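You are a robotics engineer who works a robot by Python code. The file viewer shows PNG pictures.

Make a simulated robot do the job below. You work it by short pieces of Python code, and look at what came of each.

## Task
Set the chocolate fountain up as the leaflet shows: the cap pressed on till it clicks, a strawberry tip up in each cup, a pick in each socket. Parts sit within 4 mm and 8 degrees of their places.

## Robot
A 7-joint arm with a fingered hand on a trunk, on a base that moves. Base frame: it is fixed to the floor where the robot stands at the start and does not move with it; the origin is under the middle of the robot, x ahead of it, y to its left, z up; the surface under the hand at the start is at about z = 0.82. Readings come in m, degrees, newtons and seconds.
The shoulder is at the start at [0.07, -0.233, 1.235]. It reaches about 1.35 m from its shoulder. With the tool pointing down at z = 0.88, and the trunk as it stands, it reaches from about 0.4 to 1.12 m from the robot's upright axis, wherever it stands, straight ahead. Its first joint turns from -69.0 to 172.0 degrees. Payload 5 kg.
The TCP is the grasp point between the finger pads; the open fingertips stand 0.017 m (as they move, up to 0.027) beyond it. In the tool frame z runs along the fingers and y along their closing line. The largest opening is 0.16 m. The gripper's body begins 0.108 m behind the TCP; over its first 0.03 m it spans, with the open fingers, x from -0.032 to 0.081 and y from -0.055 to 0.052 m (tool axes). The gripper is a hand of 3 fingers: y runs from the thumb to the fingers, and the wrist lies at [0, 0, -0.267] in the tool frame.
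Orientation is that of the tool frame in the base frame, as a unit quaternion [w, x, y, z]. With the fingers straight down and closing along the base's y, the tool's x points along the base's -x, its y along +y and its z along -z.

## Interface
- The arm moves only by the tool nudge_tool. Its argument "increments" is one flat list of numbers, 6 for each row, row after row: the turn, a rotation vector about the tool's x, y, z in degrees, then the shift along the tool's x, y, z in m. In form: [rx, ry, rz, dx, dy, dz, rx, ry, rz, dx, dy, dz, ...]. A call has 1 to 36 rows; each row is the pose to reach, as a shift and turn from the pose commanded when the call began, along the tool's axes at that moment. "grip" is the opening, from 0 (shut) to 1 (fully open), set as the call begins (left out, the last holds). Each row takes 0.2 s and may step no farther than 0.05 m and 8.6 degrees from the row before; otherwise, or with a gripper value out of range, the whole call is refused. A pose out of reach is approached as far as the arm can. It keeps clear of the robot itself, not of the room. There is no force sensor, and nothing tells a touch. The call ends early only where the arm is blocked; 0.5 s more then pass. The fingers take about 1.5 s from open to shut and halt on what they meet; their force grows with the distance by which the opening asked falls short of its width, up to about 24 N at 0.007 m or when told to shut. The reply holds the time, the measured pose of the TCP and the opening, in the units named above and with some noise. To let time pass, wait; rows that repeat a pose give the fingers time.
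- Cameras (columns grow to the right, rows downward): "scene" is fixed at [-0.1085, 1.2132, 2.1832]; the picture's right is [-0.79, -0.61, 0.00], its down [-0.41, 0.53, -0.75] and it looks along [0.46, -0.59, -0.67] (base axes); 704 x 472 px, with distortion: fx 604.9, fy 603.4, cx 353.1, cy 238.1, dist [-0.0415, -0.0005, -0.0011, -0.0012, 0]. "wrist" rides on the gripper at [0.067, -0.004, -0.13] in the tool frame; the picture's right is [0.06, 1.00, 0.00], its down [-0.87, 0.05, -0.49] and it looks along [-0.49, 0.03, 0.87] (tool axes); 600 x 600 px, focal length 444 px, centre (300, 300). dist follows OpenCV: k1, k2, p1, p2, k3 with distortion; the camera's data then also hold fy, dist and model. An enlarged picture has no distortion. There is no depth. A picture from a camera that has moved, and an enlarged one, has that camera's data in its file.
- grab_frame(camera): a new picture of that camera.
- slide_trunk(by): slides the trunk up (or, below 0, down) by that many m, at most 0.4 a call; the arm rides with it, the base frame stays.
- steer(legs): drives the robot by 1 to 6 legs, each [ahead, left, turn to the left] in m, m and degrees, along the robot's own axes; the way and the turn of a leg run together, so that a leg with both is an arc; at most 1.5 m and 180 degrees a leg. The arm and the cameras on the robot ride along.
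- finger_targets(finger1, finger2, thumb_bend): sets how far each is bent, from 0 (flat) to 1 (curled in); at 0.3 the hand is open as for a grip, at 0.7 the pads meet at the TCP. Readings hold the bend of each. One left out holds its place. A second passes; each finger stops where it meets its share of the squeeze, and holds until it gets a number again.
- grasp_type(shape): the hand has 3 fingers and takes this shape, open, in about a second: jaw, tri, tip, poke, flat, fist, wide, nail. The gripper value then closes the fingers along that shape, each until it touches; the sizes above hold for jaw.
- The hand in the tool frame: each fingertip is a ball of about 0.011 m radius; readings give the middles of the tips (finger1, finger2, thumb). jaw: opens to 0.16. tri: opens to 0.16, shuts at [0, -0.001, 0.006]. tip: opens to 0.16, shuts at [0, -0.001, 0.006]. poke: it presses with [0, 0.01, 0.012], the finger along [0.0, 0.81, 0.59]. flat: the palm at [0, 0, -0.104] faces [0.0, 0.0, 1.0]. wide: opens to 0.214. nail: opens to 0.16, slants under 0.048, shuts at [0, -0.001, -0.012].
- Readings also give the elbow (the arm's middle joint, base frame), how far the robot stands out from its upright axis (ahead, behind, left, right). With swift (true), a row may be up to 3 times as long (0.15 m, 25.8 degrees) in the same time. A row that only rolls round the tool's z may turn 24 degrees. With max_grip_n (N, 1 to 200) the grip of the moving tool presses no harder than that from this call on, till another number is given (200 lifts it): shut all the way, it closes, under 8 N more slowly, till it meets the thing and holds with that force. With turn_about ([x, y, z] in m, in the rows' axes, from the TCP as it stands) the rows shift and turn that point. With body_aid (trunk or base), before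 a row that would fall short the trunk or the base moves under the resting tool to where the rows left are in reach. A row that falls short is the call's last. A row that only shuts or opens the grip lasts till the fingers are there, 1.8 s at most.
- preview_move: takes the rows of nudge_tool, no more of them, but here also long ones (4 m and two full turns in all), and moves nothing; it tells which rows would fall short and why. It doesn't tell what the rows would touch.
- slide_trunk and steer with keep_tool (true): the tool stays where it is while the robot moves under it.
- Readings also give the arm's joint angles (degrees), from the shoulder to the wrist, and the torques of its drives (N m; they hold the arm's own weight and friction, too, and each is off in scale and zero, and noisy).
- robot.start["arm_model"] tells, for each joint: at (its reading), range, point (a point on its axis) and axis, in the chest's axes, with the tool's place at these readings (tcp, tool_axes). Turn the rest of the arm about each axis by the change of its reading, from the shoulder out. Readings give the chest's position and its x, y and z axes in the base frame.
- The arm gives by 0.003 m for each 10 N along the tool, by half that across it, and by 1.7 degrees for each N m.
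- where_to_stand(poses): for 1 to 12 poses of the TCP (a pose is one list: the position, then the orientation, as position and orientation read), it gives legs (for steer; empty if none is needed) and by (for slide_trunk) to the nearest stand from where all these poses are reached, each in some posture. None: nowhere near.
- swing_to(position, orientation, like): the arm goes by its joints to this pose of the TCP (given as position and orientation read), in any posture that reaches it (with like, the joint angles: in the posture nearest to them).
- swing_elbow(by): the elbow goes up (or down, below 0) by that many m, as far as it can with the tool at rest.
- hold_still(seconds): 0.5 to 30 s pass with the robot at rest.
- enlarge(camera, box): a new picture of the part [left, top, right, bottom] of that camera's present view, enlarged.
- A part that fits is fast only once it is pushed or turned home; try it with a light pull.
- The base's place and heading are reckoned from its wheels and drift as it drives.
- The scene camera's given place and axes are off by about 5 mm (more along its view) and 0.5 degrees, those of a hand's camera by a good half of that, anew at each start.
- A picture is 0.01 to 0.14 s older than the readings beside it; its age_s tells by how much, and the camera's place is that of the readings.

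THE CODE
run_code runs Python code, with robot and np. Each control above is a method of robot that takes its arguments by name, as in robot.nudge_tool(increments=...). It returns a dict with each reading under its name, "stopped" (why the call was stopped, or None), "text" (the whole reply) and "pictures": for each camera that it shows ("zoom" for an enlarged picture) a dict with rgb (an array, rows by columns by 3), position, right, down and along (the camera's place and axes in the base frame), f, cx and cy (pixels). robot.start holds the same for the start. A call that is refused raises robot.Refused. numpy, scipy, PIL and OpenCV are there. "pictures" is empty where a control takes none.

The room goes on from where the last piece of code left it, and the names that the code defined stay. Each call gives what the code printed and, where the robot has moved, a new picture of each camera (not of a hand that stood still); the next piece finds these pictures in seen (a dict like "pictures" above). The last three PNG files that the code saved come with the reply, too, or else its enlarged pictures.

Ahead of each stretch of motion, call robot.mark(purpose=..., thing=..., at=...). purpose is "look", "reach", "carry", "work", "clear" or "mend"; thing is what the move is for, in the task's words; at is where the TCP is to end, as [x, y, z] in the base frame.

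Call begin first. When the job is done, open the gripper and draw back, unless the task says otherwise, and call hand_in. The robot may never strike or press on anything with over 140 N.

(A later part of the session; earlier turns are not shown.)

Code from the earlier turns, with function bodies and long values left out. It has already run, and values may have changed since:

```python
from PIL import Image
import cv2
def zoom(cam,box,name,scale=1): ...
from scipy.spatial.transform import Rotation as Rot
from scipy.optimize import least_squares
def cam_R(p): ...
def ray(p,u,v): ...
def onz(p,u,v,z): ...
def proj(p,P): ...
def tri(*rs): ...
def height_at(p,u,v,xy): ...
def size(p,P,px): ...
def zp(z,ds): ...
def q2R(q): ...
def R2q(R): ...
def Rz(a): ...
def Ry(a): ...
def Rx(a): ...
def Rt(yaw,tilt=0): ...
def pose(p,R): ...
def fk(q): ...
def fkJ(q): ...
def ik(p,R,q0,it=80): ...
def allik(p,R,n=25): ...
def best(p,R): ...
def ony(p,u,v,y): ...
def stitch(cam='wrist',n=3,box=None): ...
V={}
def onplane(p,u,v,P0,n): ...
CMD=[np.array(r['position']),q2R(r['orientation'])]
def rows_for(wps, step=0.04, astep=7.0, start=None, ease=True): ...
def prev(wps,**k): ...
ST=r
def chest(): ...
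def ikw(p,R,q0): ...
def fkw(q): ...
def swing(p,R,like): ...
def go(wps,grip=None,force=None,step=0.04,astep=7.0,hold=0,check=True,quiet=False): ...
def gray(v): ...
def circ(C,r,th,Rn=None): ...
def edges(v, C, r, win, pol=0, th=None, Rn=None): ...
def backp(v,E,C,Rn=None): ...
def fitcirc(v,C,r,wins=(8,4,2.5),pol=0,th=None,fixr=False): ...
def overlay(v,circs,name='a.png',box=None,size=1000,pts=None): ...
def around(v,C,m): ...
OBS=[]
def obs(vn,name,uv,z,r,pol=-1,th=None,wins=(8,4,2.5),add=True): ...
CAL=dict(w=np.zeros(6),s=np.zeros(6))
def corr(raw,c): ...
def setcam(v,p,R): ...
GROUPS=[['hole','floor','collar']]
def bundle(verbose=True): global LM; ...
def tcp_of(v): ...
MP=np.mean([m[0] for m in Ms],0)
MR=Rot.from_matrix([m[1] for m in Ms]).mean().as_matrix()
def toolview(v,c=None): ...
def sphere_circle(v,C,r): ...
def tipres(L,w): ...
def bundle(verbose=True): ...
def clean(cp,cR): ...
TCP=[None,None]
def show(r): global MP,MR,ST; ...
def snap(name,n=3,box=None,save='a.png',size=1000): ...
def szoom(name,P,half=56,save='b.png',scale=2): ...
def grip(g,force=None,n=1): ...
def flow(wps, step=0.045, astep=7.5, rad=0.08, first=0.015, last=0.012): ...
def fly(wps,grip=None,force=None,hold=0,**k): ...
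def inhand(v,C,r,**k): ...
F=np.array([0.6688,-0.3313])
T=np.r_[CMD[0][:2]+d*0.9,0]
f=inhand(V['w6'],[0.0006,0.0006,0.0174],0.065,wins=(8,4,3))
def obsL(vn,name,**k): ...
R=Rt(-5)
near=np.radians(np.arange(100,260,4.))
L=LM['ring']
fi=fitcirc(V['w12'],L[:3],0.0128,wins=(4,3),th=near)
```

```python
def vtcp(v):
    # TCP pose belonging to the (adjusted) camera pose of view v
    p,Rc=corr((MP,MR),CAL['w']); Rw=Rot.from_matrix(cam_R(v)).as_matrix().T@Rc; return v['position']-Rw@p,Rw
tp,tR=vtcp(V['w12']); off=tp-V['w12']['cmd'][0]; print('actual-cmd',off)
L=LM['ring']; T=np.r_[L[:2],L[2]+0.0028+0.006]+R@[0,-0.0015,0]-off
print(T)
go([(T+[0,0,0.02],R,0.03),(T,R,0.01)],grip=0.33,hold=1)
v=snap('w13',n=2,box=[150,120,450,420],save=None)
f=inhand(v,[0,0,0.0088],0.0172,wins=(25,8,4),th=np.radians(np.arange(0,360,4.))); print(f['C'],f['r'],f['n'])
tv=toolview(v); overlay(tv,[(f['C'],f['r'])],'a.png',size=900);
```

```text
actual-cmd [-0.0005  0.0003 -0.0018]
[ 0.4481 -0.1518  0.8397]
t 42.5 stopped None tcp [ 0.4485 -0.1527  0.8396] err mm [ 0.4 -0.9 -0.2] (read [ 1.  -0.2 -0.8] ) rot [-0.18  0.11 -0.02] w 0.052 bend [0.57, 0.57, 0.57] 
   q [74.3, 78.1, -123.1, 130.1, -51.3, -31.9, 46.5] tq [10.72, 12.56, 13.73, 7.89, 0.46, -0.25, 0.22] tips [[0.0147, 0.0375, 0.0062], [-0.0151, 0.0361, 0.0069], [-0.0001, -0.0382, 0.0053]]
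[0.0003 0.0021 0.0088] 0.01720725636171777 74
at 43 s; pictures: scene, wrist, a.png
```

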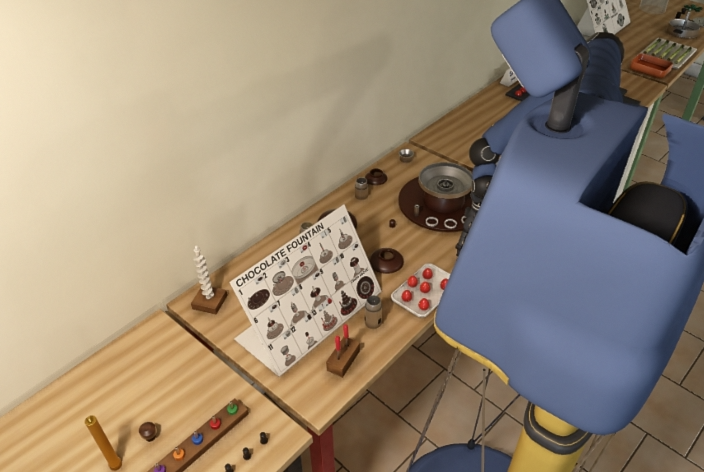

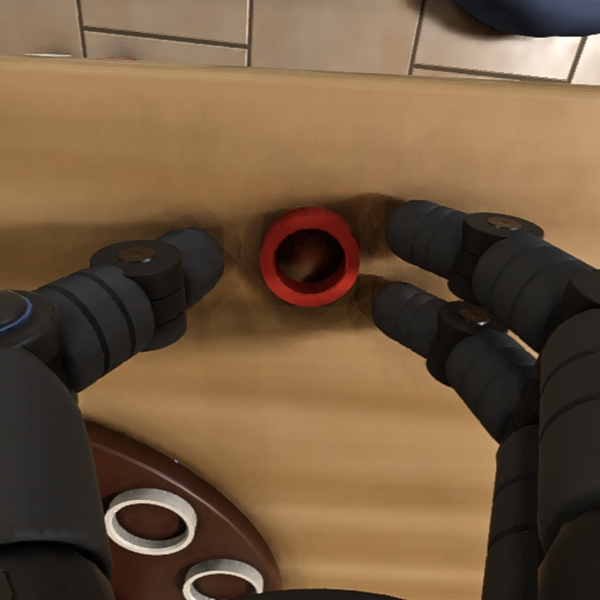

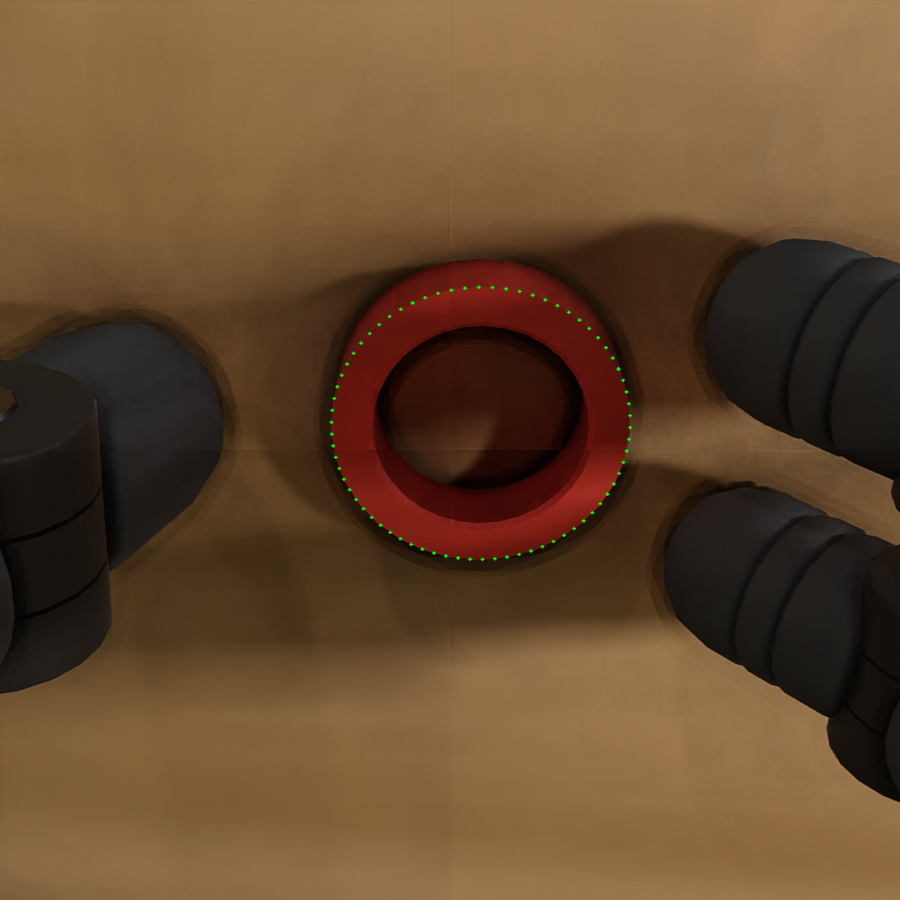

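```python
T=T+[0,0,-0.0008]
go([(T,R)],grip=0.0,force=8,hold=7)
robot.mark(purpose='carry',thing='seal ring',at=[0.668,-0.332,0.924])
go([(T+[0,0,0.008],R,0.004),(T+[0,0,0.04],R,0.016)])
v=snap('w14',n=2,box=[150,120,450,420],save=None)
f=inhand(v,[0,0.001,0.008],0.0172,wins=(20,8,4),th=np.radians(np.arange(100,260,3.))); print(f['C'],f['r'],f['n'])
fi=inhand(v,f['C'],0.0129,wins=(10,6,4),th=np.radians(np.arange(-90,90,3.))); print(fi['C'],fi['r'],fi['n'])
tv=toolview(v); overlay(tv,[(f['C'],f['r']),(fi['C'],fi['r'])],'a.png',size=900);
```

```text
t 45.3 stopped None tcp [ 0.4487 -0.1528  0.8392] err mm [ 0.6 -1.1  0.2] (read [ 1.1 -0.4 -0.4] ) rot [-0.25  0.11 -0.05] w 0.0245 bend [0.64, 0.64, 0.64] 
   q [74.2, 78.1, -123.1, 130.1, -51.3, -32.0, 46.5] tq [11.02, 11.49, 13.4, 8.6, 0.75, -0.13, 0.17] tips [[0.0147, 0.0244, 0.0058], [-0.015, 0.0227, 0.0061], [0.0004, -0.0233, 0.0042]]
t 46.5 stopped None tcp [ 0.4472 -0.151   0.8795] err mm [-0.9  0.8  0.6] (read [-0.6  1.1 -0.6] ) rot [-0.16  0.1  -0.02] w 0.0242 bend [0.63, 0.64, 0.64] 
   q [76.8, 80.7, -120.5, 133.8, -57.2, -30.5, 49.4] tq [9.79, 10.18, 14.16, 8.17, 0.32, -0.17, 0.22] tips [[0.0147, 0.0244, 0.0058], [-0.015, 0.0227, 0.0061], [0.0004, -0.0233, 0.0042]]
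[0.0005 0.0027 0.008 ] 0.017006483467800138 35
[0.0011 0.0026 0.008 ] 0.012350560642534028 50
at 47 s; pictures: scene, wrist, a.png
```

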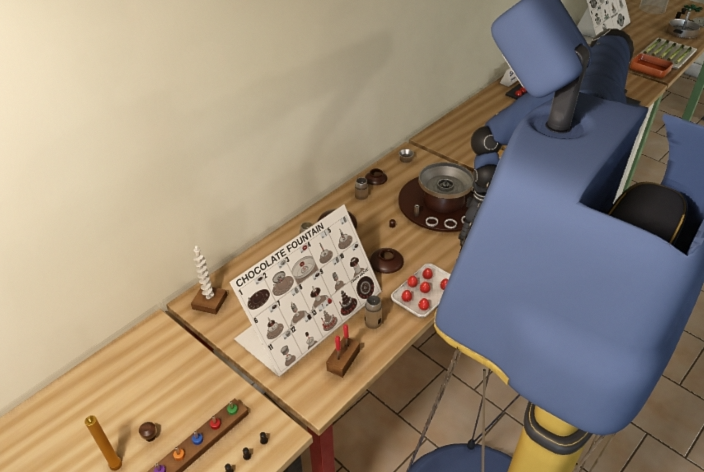

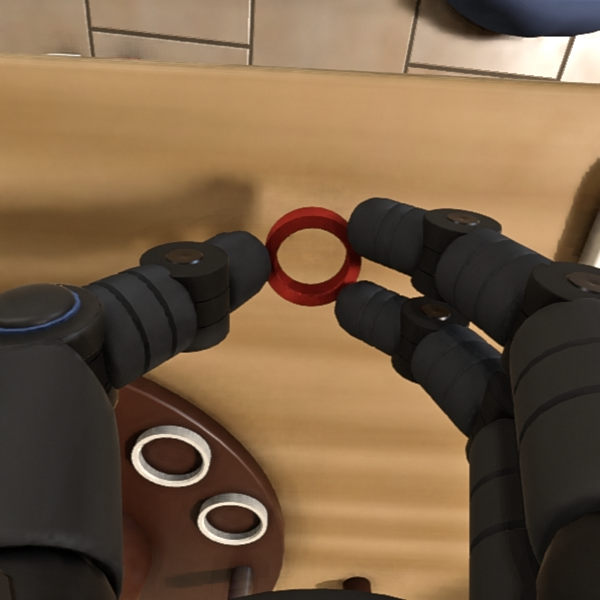

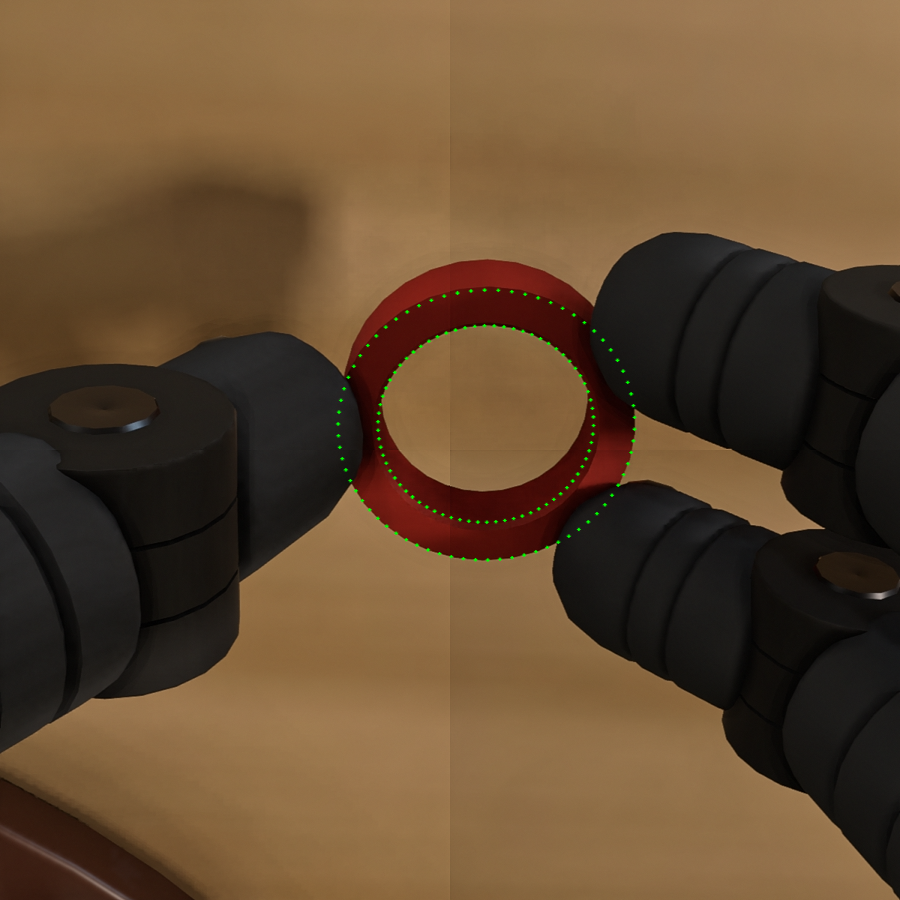

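```python
H=np.array([0.0003,0.0027,0.0088]); F=LM['collar2'][:2].copy()
OFF=np.array([-0.001,0.0002,-0.0005])   # actual minus commanded, near the fountain
T=np.r_[F,0]-R@[H[0],H[1],0]-OFF*[1,1,0]
fly([([0.47,-0.17,0.98],R),(T+[0,0,0.98],R),(T+[0,0,0.950],R)],hold=1,rad=0.04)
def pin_rel(v,cs,z=0.926):
    Q=np.array([onz(v,*c,z) for c in cs]); return Q.mean(0)
v=snap('w15',n=2,box=[200,130,400,330],save=None)
fc=fitcirc(v,[F[0],F[1],0.906],0.029,wins=(25,8,4),pol=-1,th=np.radians(np.arange(120,240,3.)),fixr=True); print(fc['C'],fc['n'])
f=inhand(v,H,0.0172,wins=(20,8,4),th=np.radians(np.arange(100,260,3.)),fixr=True); hw=TCP[0]+TCP[1]@f['C']; print(f['C'],hw)
overlay(v,[(hw,0.0172),(fc['C'],0.029),(np.r_[hw[:2],0.906],0.0118)],'a.png',size=1000,pts=[np.r_[hw[:2],0.926]]);
```

```text
t 49.8 stopped None tcp [ 0.6679 -0.334   0.9495] err mm [-1.2  1.  -0.5] (read [0.2 0.5 0.3] ) rot [-0.19  0.08  0.01] w 0.0239 bend [0.64, 0.64, 0.65] 
   q [88.4, 79.4, -111.3, 105.7, -68.1, -6.8, 30.0] tq [19.31, 2.71, 21.32, 2.11, 0.31, -0.27, 0.21] tips [[0.0151, 0.0227, 0.0061], [-0.015, 0.0227, 0.0061], [0.0004, -0.0233, 0.0042]]
[ 0.6667 -0.3315  0.906 ] 3
[0.0004 0.0026 0.0088] [ 0.6677 -0.3313  0.9407]
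at 50 s; pictures: scene, wrist, a.png
```

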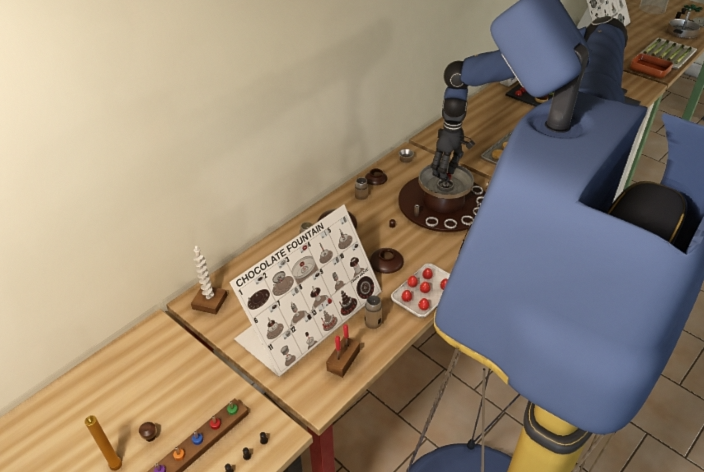

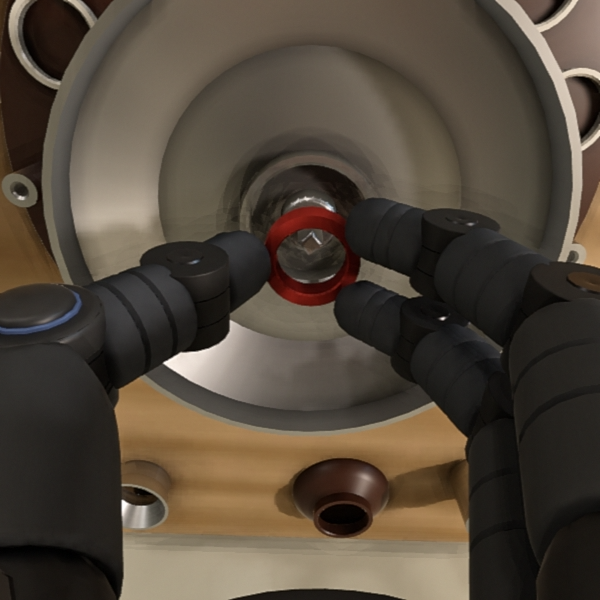

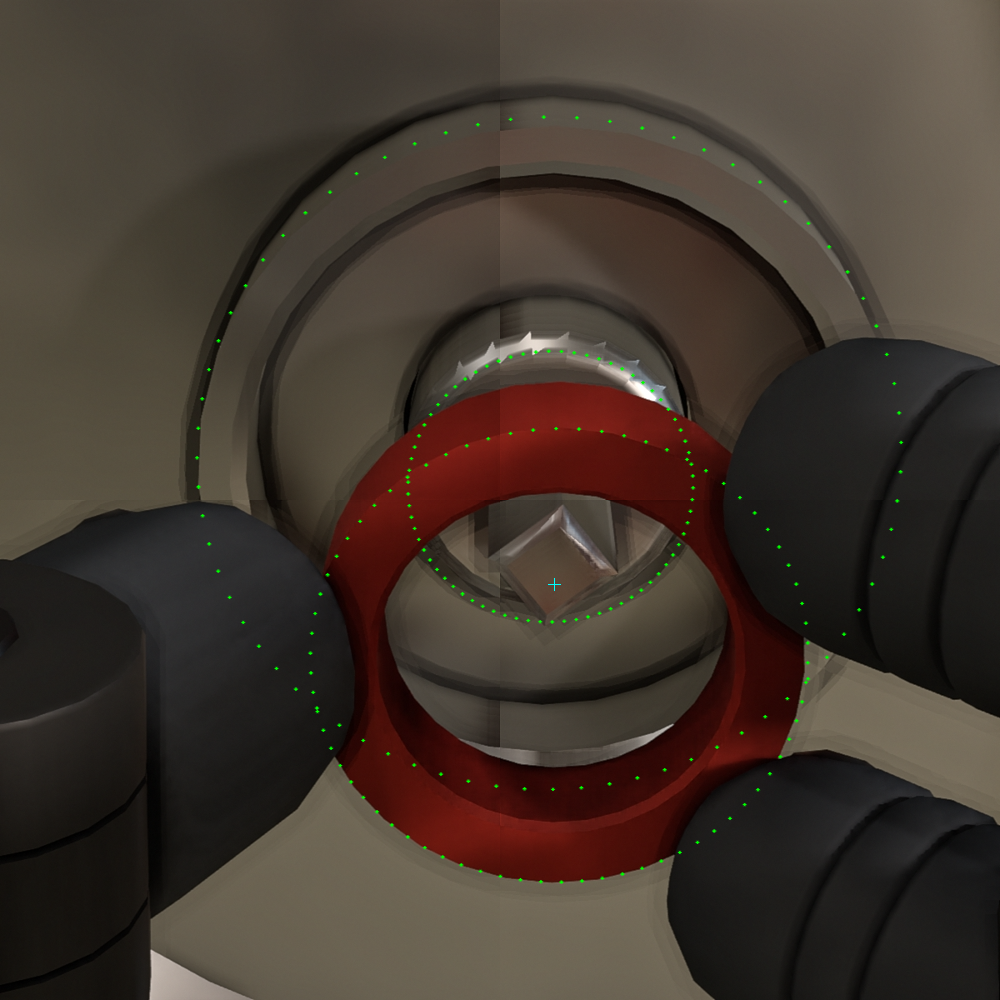

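```python
pc=onz(v,553*1.2,563*1.2,0.9255); d=pc[:2]-hw[:2]; print(pc,d)
T=np.r_[CMD[0][:2]+d*0.85,0]
go([(T+[0,0,0.928],R,0.01)],hold=1)
v=snap('w16',n=2,box=[220,160,400,340],save=None)
f=inhand(v,H,0.0172,wins=(20,8,4),th=np.radians(np.arange(100,260,3.)),fixr=True); hw=TCP[0]+TCP[1]@f['C']; print(f['C'],hw)
overlay(v,[(hw,0.0172),(np.r_[hw[:2],0.9055],0.0118)],'a.png',size=1000,pts=[np.r_[hw[:2],0.9255]]);
```

```text
[ 0.6661 -0.3315  0.9255] [-0.0016 -0.0001]
t 50.8 stopped None tcp [ 0.6681 -0.3344  0.9278] err mm [ 0.3  0.7 -0.2] (read [-0.4  1.  -1.4] ) rot [-0.12  0.1  -0.03] w 0.0239 bend [0.64, 0.64, 0.65] 
   q [86.3, 78.7, -111.7, 104.7, -65.7, -7.4, 29.5] tq [18.85, 4.57, 21.06, 2.46, 0.41, -0.32, 0.16] tips [[0.0151, 0.0227, 0.0061], [-0.015, 0.0227, 0.0061], [0.0004, -0.0233, 0.0042]]
[0.0003 0.0026 0.0088] [ 0.668  -0.3318  0.919 ]
at 51 s; pictures: scene, wrist, a.png
```

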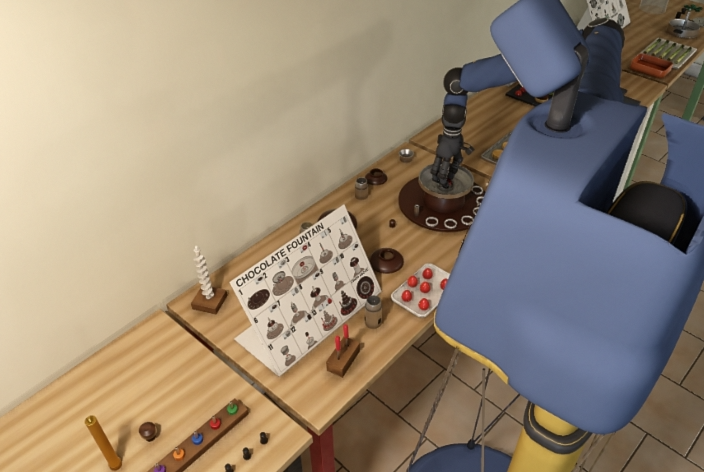

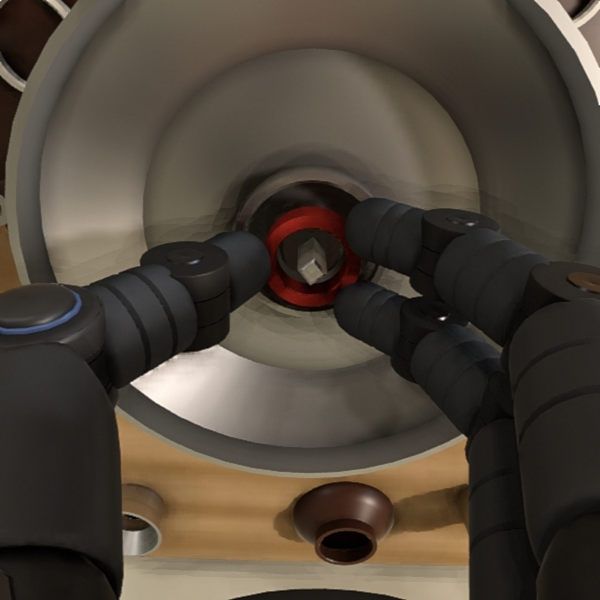

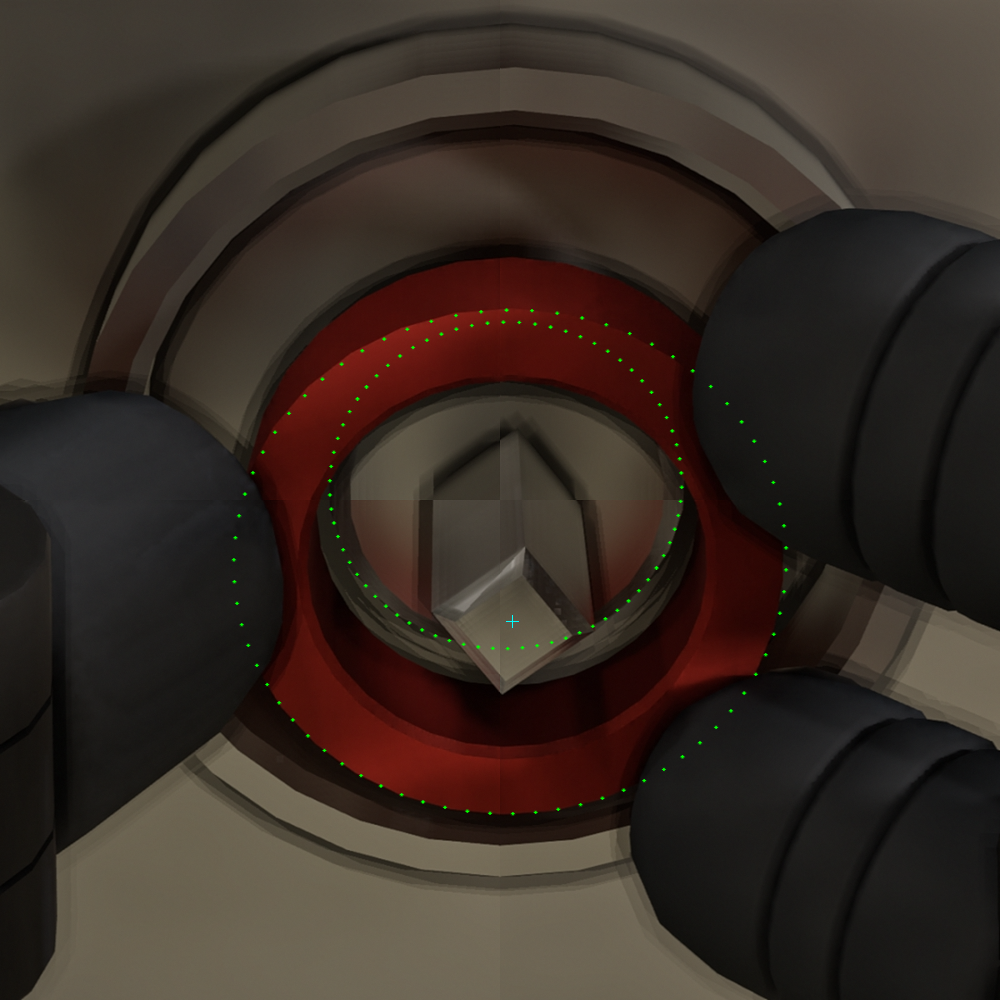

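```python
go([(T+[0,0,0.9222],R,0.003)],hold=1)
robot.mark(purpose='clear',thing='seal ring',at=[0.668,-0.332,0.97])
grip(0.26,n=3)
go([(T+[0,0,0.96],R,0.02)])
v=snap('w17',n=2,box=[200,110,420,330],save='a.png'); szoom('s17',np.r_[F,0.90]);
```

```text
t 51.5 stopped None tcp [ 0.6673 -0.3343  0.9226] err mm [-0.6  0.8  0.4] (read [1.3 0.7 1.6] ) rot [-0.07  0.01  0.14] w 0.024 bend [0.64, 0.64, 0.65] 
   q [85.9, 78.5, -111.8, 104.3, -65.1, -7.4, 29.2] tq [17.19, 5.06, 19.09, 1.59, 0.29, -0.32, 0.2] tips [[0.0151, 0.0227, 0.0061], [-0.0152, 0.0219, 0.006], [0.0004, -0.0233, 0.0042]]
t 53.4 stopped None tcp [ 0.6668 -0.3355  0.9235] err mm [-1.  -0.4  1.3] (read [ 0.4 -0.5  2.6] ) rot [ 0.1   0.05 -0.01] w 0.0424 bend [0.59, 0.59, 0.6] 
   q [85.8, 78.6, -111.7, 104.3, -65.0, -7.2, 29.1] tq [16.88, 4.0, 18.68, 2.96, 0.57, 0.11, 0.11] tips [[0.0152, 0.0324, 0.0065], [-0.0153, 0.0321, 0.0058], [0.0, -0.0327, 0.0053]]
t 54.3 stopped None tcp [ 0.6676 -0.3345  0.9595] err mm [-0.2  0.6 -0.5] (read [ 0.9  0.3 -1.3] ) rot [-0.08  0.1   0.12] w 0.042 bend [0.59, 0.59, 0.59] 
   q [87.9, 79.9, -109.4, 106.1, -69.4, -6.6, 29.9] tq [18.63, 2.71, 21.88, 2.01, 0.37, -0.18, 0.22] tips [[0.0152, 0.0324, 0.0065], [-0.0153, 0.0321, 0.0058], [0.0, -0.0327, 0.0053]]
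at 54 s; pictures: scene, wrist, a.png, b.png
```

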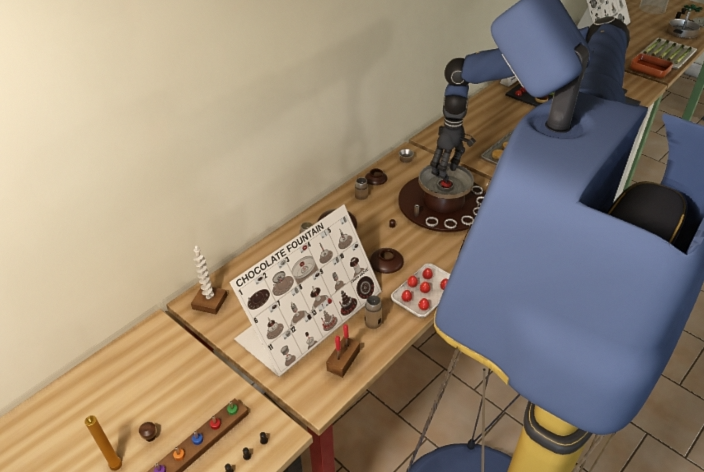

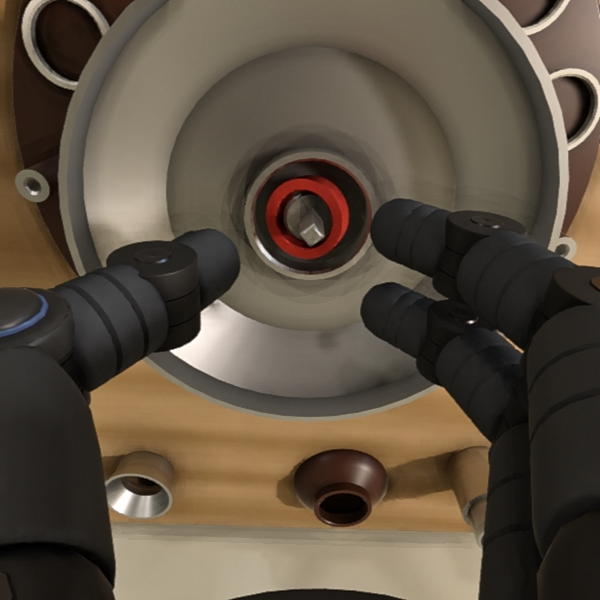

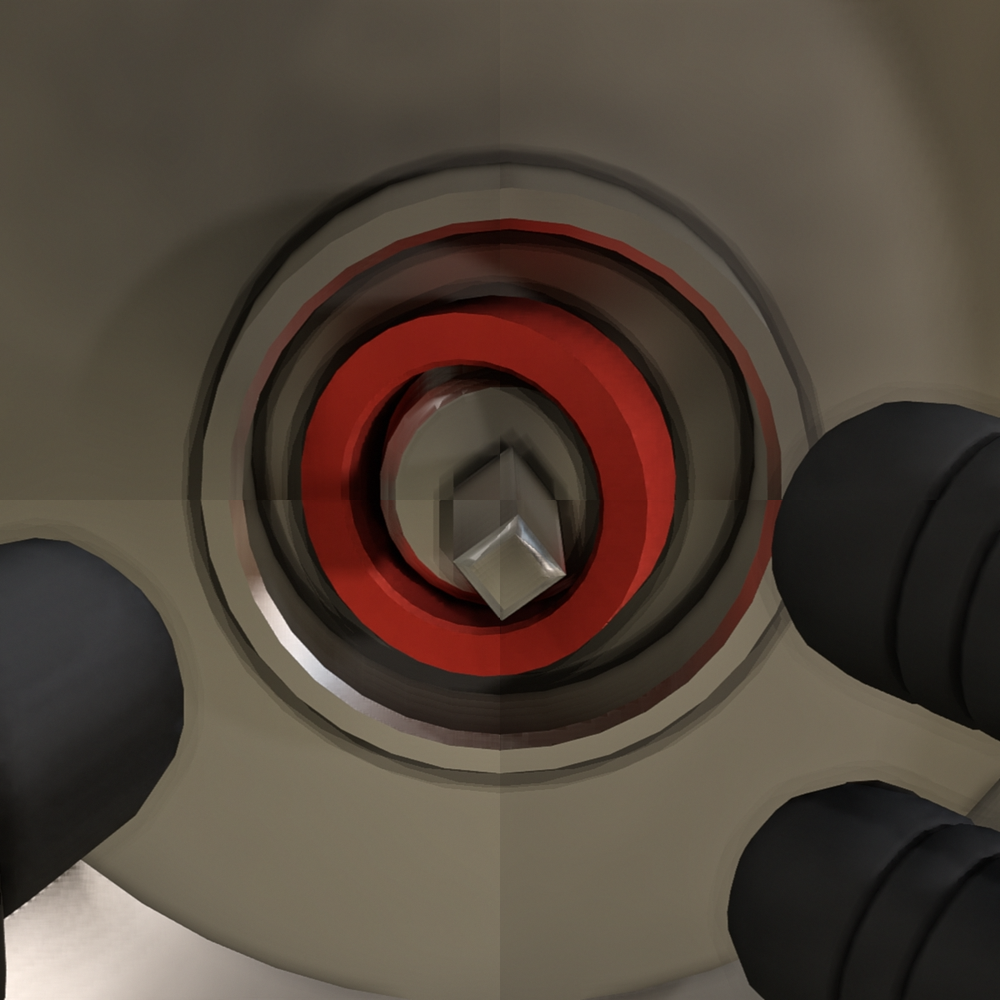

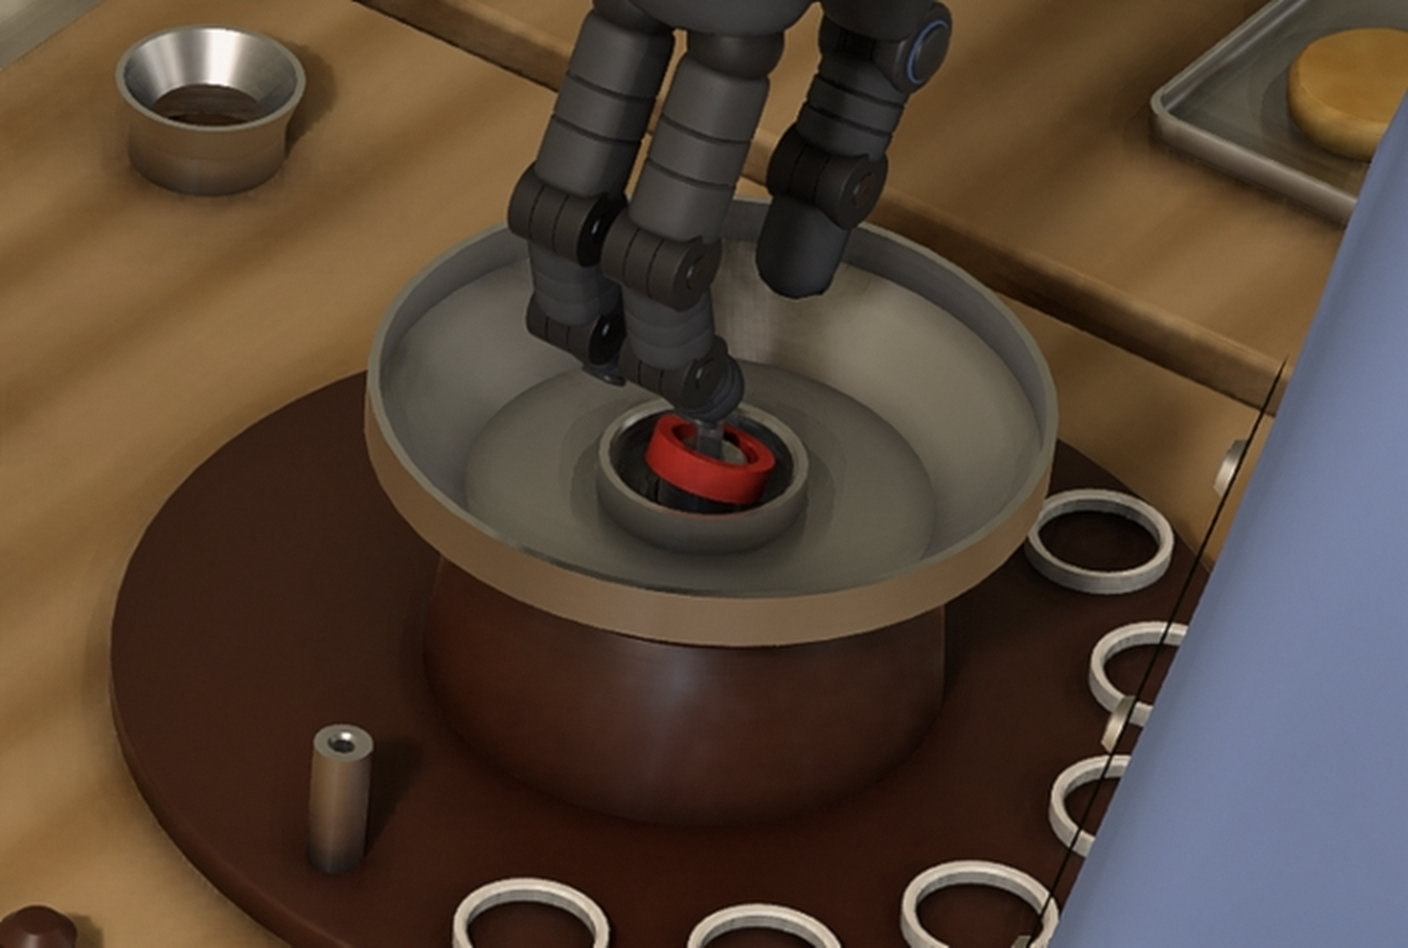

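```python
def Rtilt(a,b): return Rot.from_rotvec([a,b,0]).as_matrix()
def circ_dist(v,E,C,r,Rn):
    a=proj(v,circ(C,r,np.radians(np.arange(0,360,0.5)),Rn)); return np.sqrt(((E[:,None]-a[None])**2).sum(2)).min(1)
Ew=np.array([(302,480),(330,385),(400,325),(470,312),(560,335),(620,400),(646,490),(628,585),(570,655),(490,675),(400,650),(330,575)])*1.2
Es=np.array([(659,423),(700,416),(750,432),(775,460),(745,474),(700,465),(670,448)])/2
def f(x): return np.r_[circ_dist(V['w17'],Ew,x[:3],0.0172,Rtilt(*x[3:]))/2,circ_dist(V['s17'],Es,x[:3],0.0172,Rtilt(*x[3:]))]
s=least_squares(f,[0.668,-0.334,0.91,0.2,-0.1],x_scale=[.001]*3+[.05]*2,diff_step=None,loss='soft_l1'); n=Rtilt(*s.x[3:])[:,2]
print(s.x,s.fun.round(1),'tilt',np.degrees(np.arccos(n[2])),'high side azimuth',np.degrees(np.arctan2(-n[1],-n[0])))
print(onz(V['w17'],510*1.2,568*1.2,0.9255))
```

```text
[ 0.6658 -0.3343  0.9098  0.3308 -0.0933] [0.3 0.5 0.6 0.5 2.6 0.3 2.9 3.4 0.3 0.3 0.3 1.3 0.3 1.3 2.2 0.2 0.7 0.8 0.8] tilt 19.69315686337574 high side azimuth 74.24161883136378
[ 0.6666 -0.3311  0.9255]
at 54 s; pictures: none, as the robot has not moved
```

```python
robot.mark(purpose='mend',thing='seal ring',at=[0.667,-0.334,0.921])
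R=Rt(-16); AXc=np.array([0.6677,-0.3321])   # fountain axis in commanded coordinates
T=np.r_[AXc,0]-R@[0,0.004,0]
go([(T+[0,0,0.95],R,0.01)],grip=0.04,hold=3)
v=snap('w18',n=2,box=[200,130,420,350],save=None)
tips=[TCP[0]+TCP[1]@np.array(t) for t in ST['fingertips']]; print([np.round(t[:2]-[0.6667,-0.3313],4) for t in tips])
overlay(v,[(np.r_[t[:2],0.915],0.002) for t in tips],'a.png',size=800,pts=[[0.6667,-0.3313,0.9255]]);
```

```text
t 55.5 stopped None tcp [ 0.6659 -0.3374  0.9503] err mm [-0.7 -1.4  0.3] (read [ 1.1 -0.2 -0.6] ) rot [0.01 0.18 0.34] w 0.006 bend [0.68, 0.68, 0.68] 
   q [86.3, 79.8, -108.9, 105.5, -68.6, -6.7, 40.2] tq [19.28, 4.12, 21.42, 1.96, 0.45, -0.2, 0.17] tips [[0.0141, 0.0138, 0.0065], [-0.0153, 0.0136, 0.0063], [-0.0003, -0.015, 0.0055]]
[array([-0.0107,  0.011 ]), array([0.0175, 0.0029]), array([-0.0046, -0.0206])]
at 56 s; pictures: scene, wrist, a.png
```

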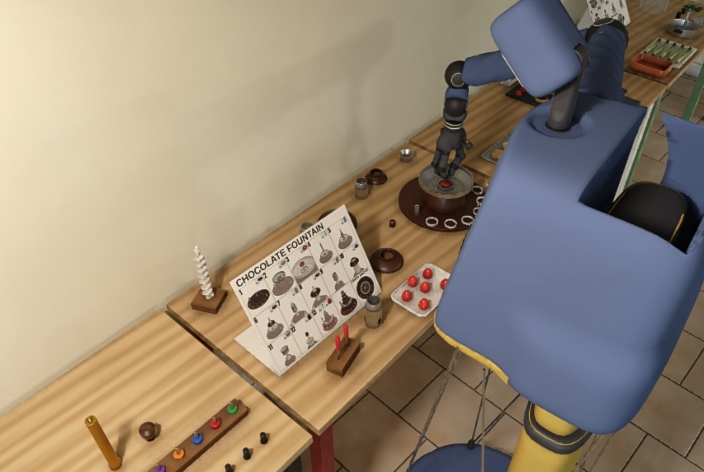

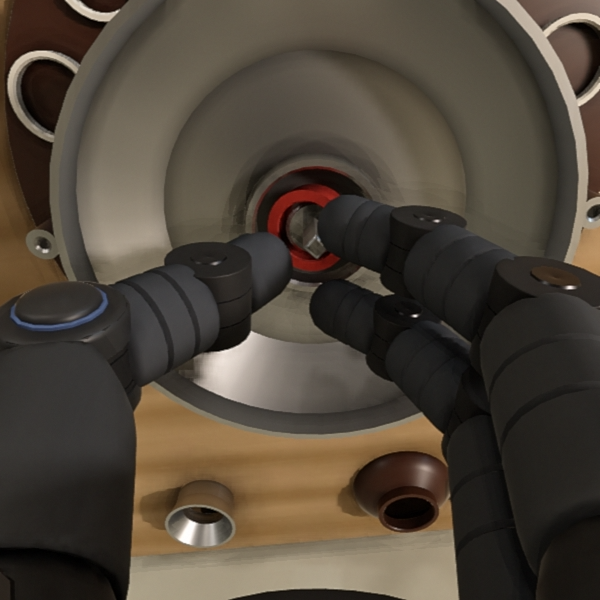

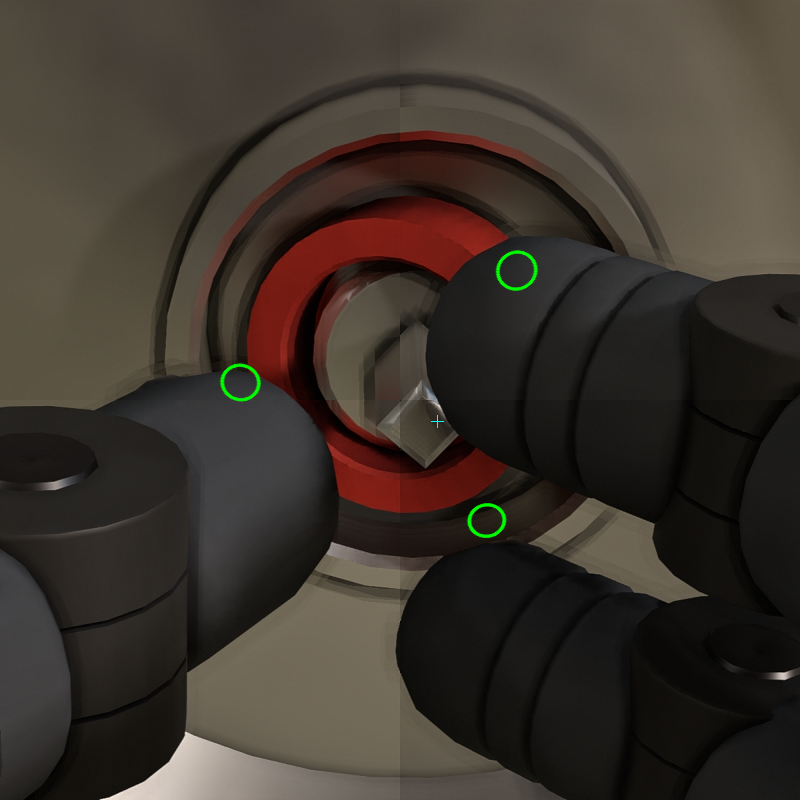

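```python
T=T+[-0.0006,0.0011,0]
go([(T+[0,0,0.934],R,0.008),(T+[0,0,0.9225],R,0.002)],hold=1)
v=snap('w19',n=2,box=[200,130,420,350],save='a.png',size=800); szoom('s19',np.r_[F,0.90]);
```

```text
t 57.7 stopped None tcp [ 0.6676 -0.3331  0.9219] err mm [ 1.6  1.7 -0.6] (read [ 0.9 -0.3  2. ] ) rot [0.13 0.24 0.27] w 0.0064 bend [0.68, 0.68, 0.68] 
   q [84.6, 78.6, -110.6, 104.2, -65.2, -7.4, 39.7] tq [18.48, 6.82, 19.95, 2.23, 0.17, -0.25, 0.16] tips [[0.0141, 0.0138, 0.0065], [-0.0153, 0.0136, 0.0063], [-0.0003, -0.015, 0.0055]]
at 58 s; pictures: scene, wrist, a.png, b.png
```

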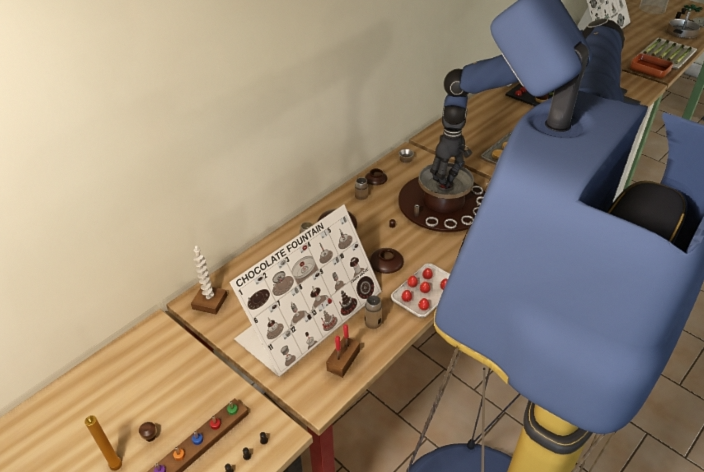

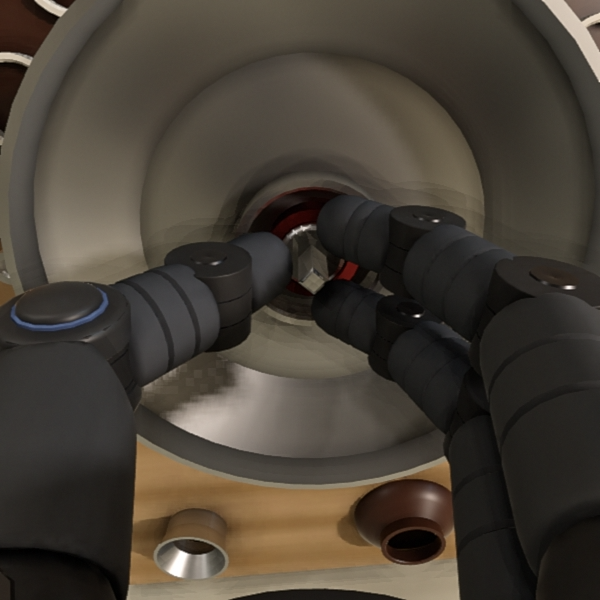

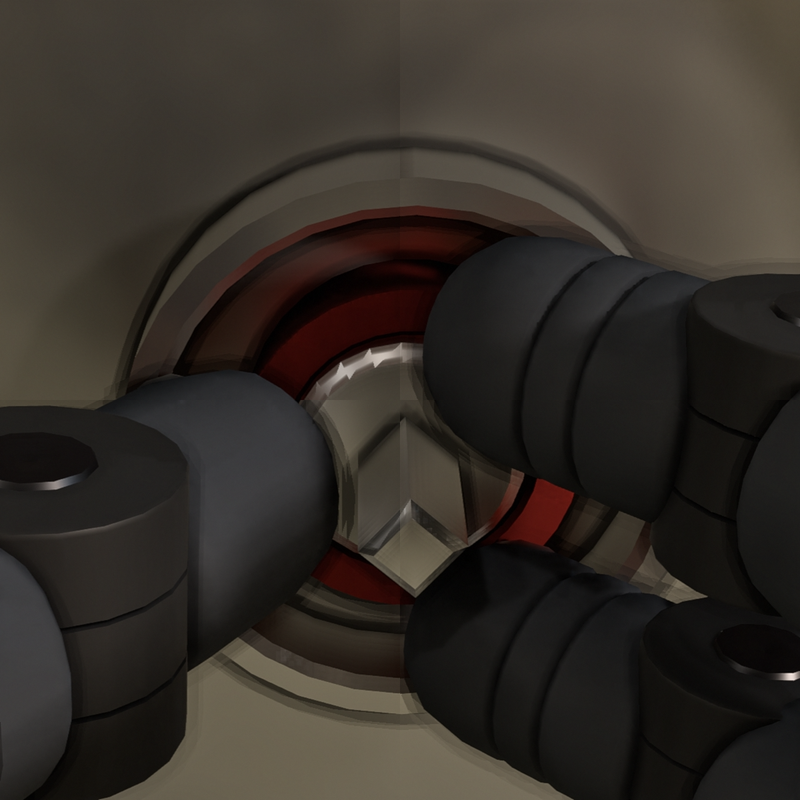

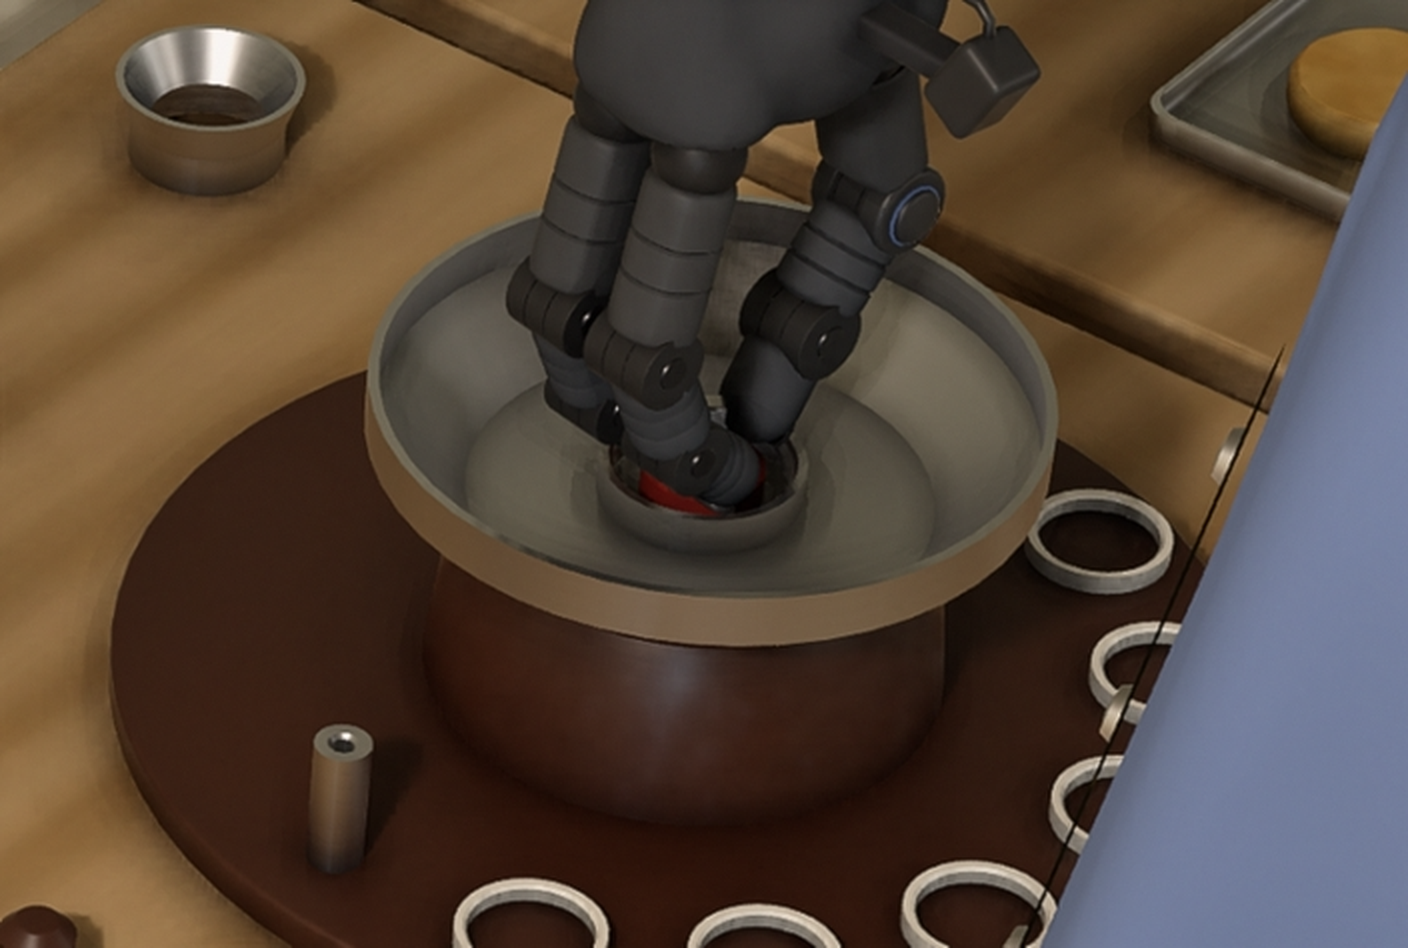

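```python
go([(T+[0,0,0.9203],R,0.003)])
robot.mark(purpose='clear',thing='seal ring',at=[0.667,-0.334,0.98])
go([(T+[0,0,0.945],R,0.012),(T+[0,0,0.98],R,0.035)])
v=snap('w20',n=2,box=[200,90,420,310],save=None); s=szoom('s20',np.r_[F,0.90],save=None)
f=fitcirc(v,[0.6667,-0.3315,0.9035],0.0172,wins=(20,8,4),th=np.radians(np.arange(-90,90,3.))); print(f['C'],f['r'],f['n'])
a=overlay(v,[(f['C'],f['r'])],None,size=800); b=overlay(s,[(np.r_[LM['collar2'][:2],0.9038],0.0172)],None,box=around(s,np.r_[F,0.905],0.04),size=800)
Image.fromarray(np.hstack([a,cv2.resize(b,(800,800))])).save('a.png')
```

```text
t 58.3 stopped None tcp [ 0.6678 -0.3331  0.9216] err mm [1.8 1.7 1.3] (read [0.9 0.7 2.4] ) rot [0.38 0.12 0.1 ] w 0.0064 bend [0.69, 0.69, 0.68] 
   q [84.4, 78.6, -110.5, 104.2, -64.9, -7.3, 39.9] tq [15.38, 7.38, 17.3, 0.74, -0.19, -0.81, 0.05] tips [[0.0147, 0.0131, 0.006], [-0.0153, 0.0136, 0.0063], [-0.0003, -0.015, 0.0055]]
t 59.7 stopped None tcp [ 0.6651 -0.3346  0.9809] err mm [-0.9  0.2  0.9] (read [-0.3  0.6  1.1] ) rot [ 0.17  0.15 -0.08] w 0.0064 bend [0.68, 0.69, 0.68] 
   q [87.6, 80.8, -106.7, 107.0, -71.9, -6.0, 41.3] tq [17.89, 2.89, 21.44, 2.04, 0.31, -0.17, 0.16] tips [[0.0158, 0.0142, 0.0061], [-0.0149, 0.0134, 0.0057], [-0.0003, -0.015, 0.0055]]
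[ 0.6672 -0.3311  0.9035] 0.017256083163180513 31
at 60 s; pictures: scene, wrist, a.png
```

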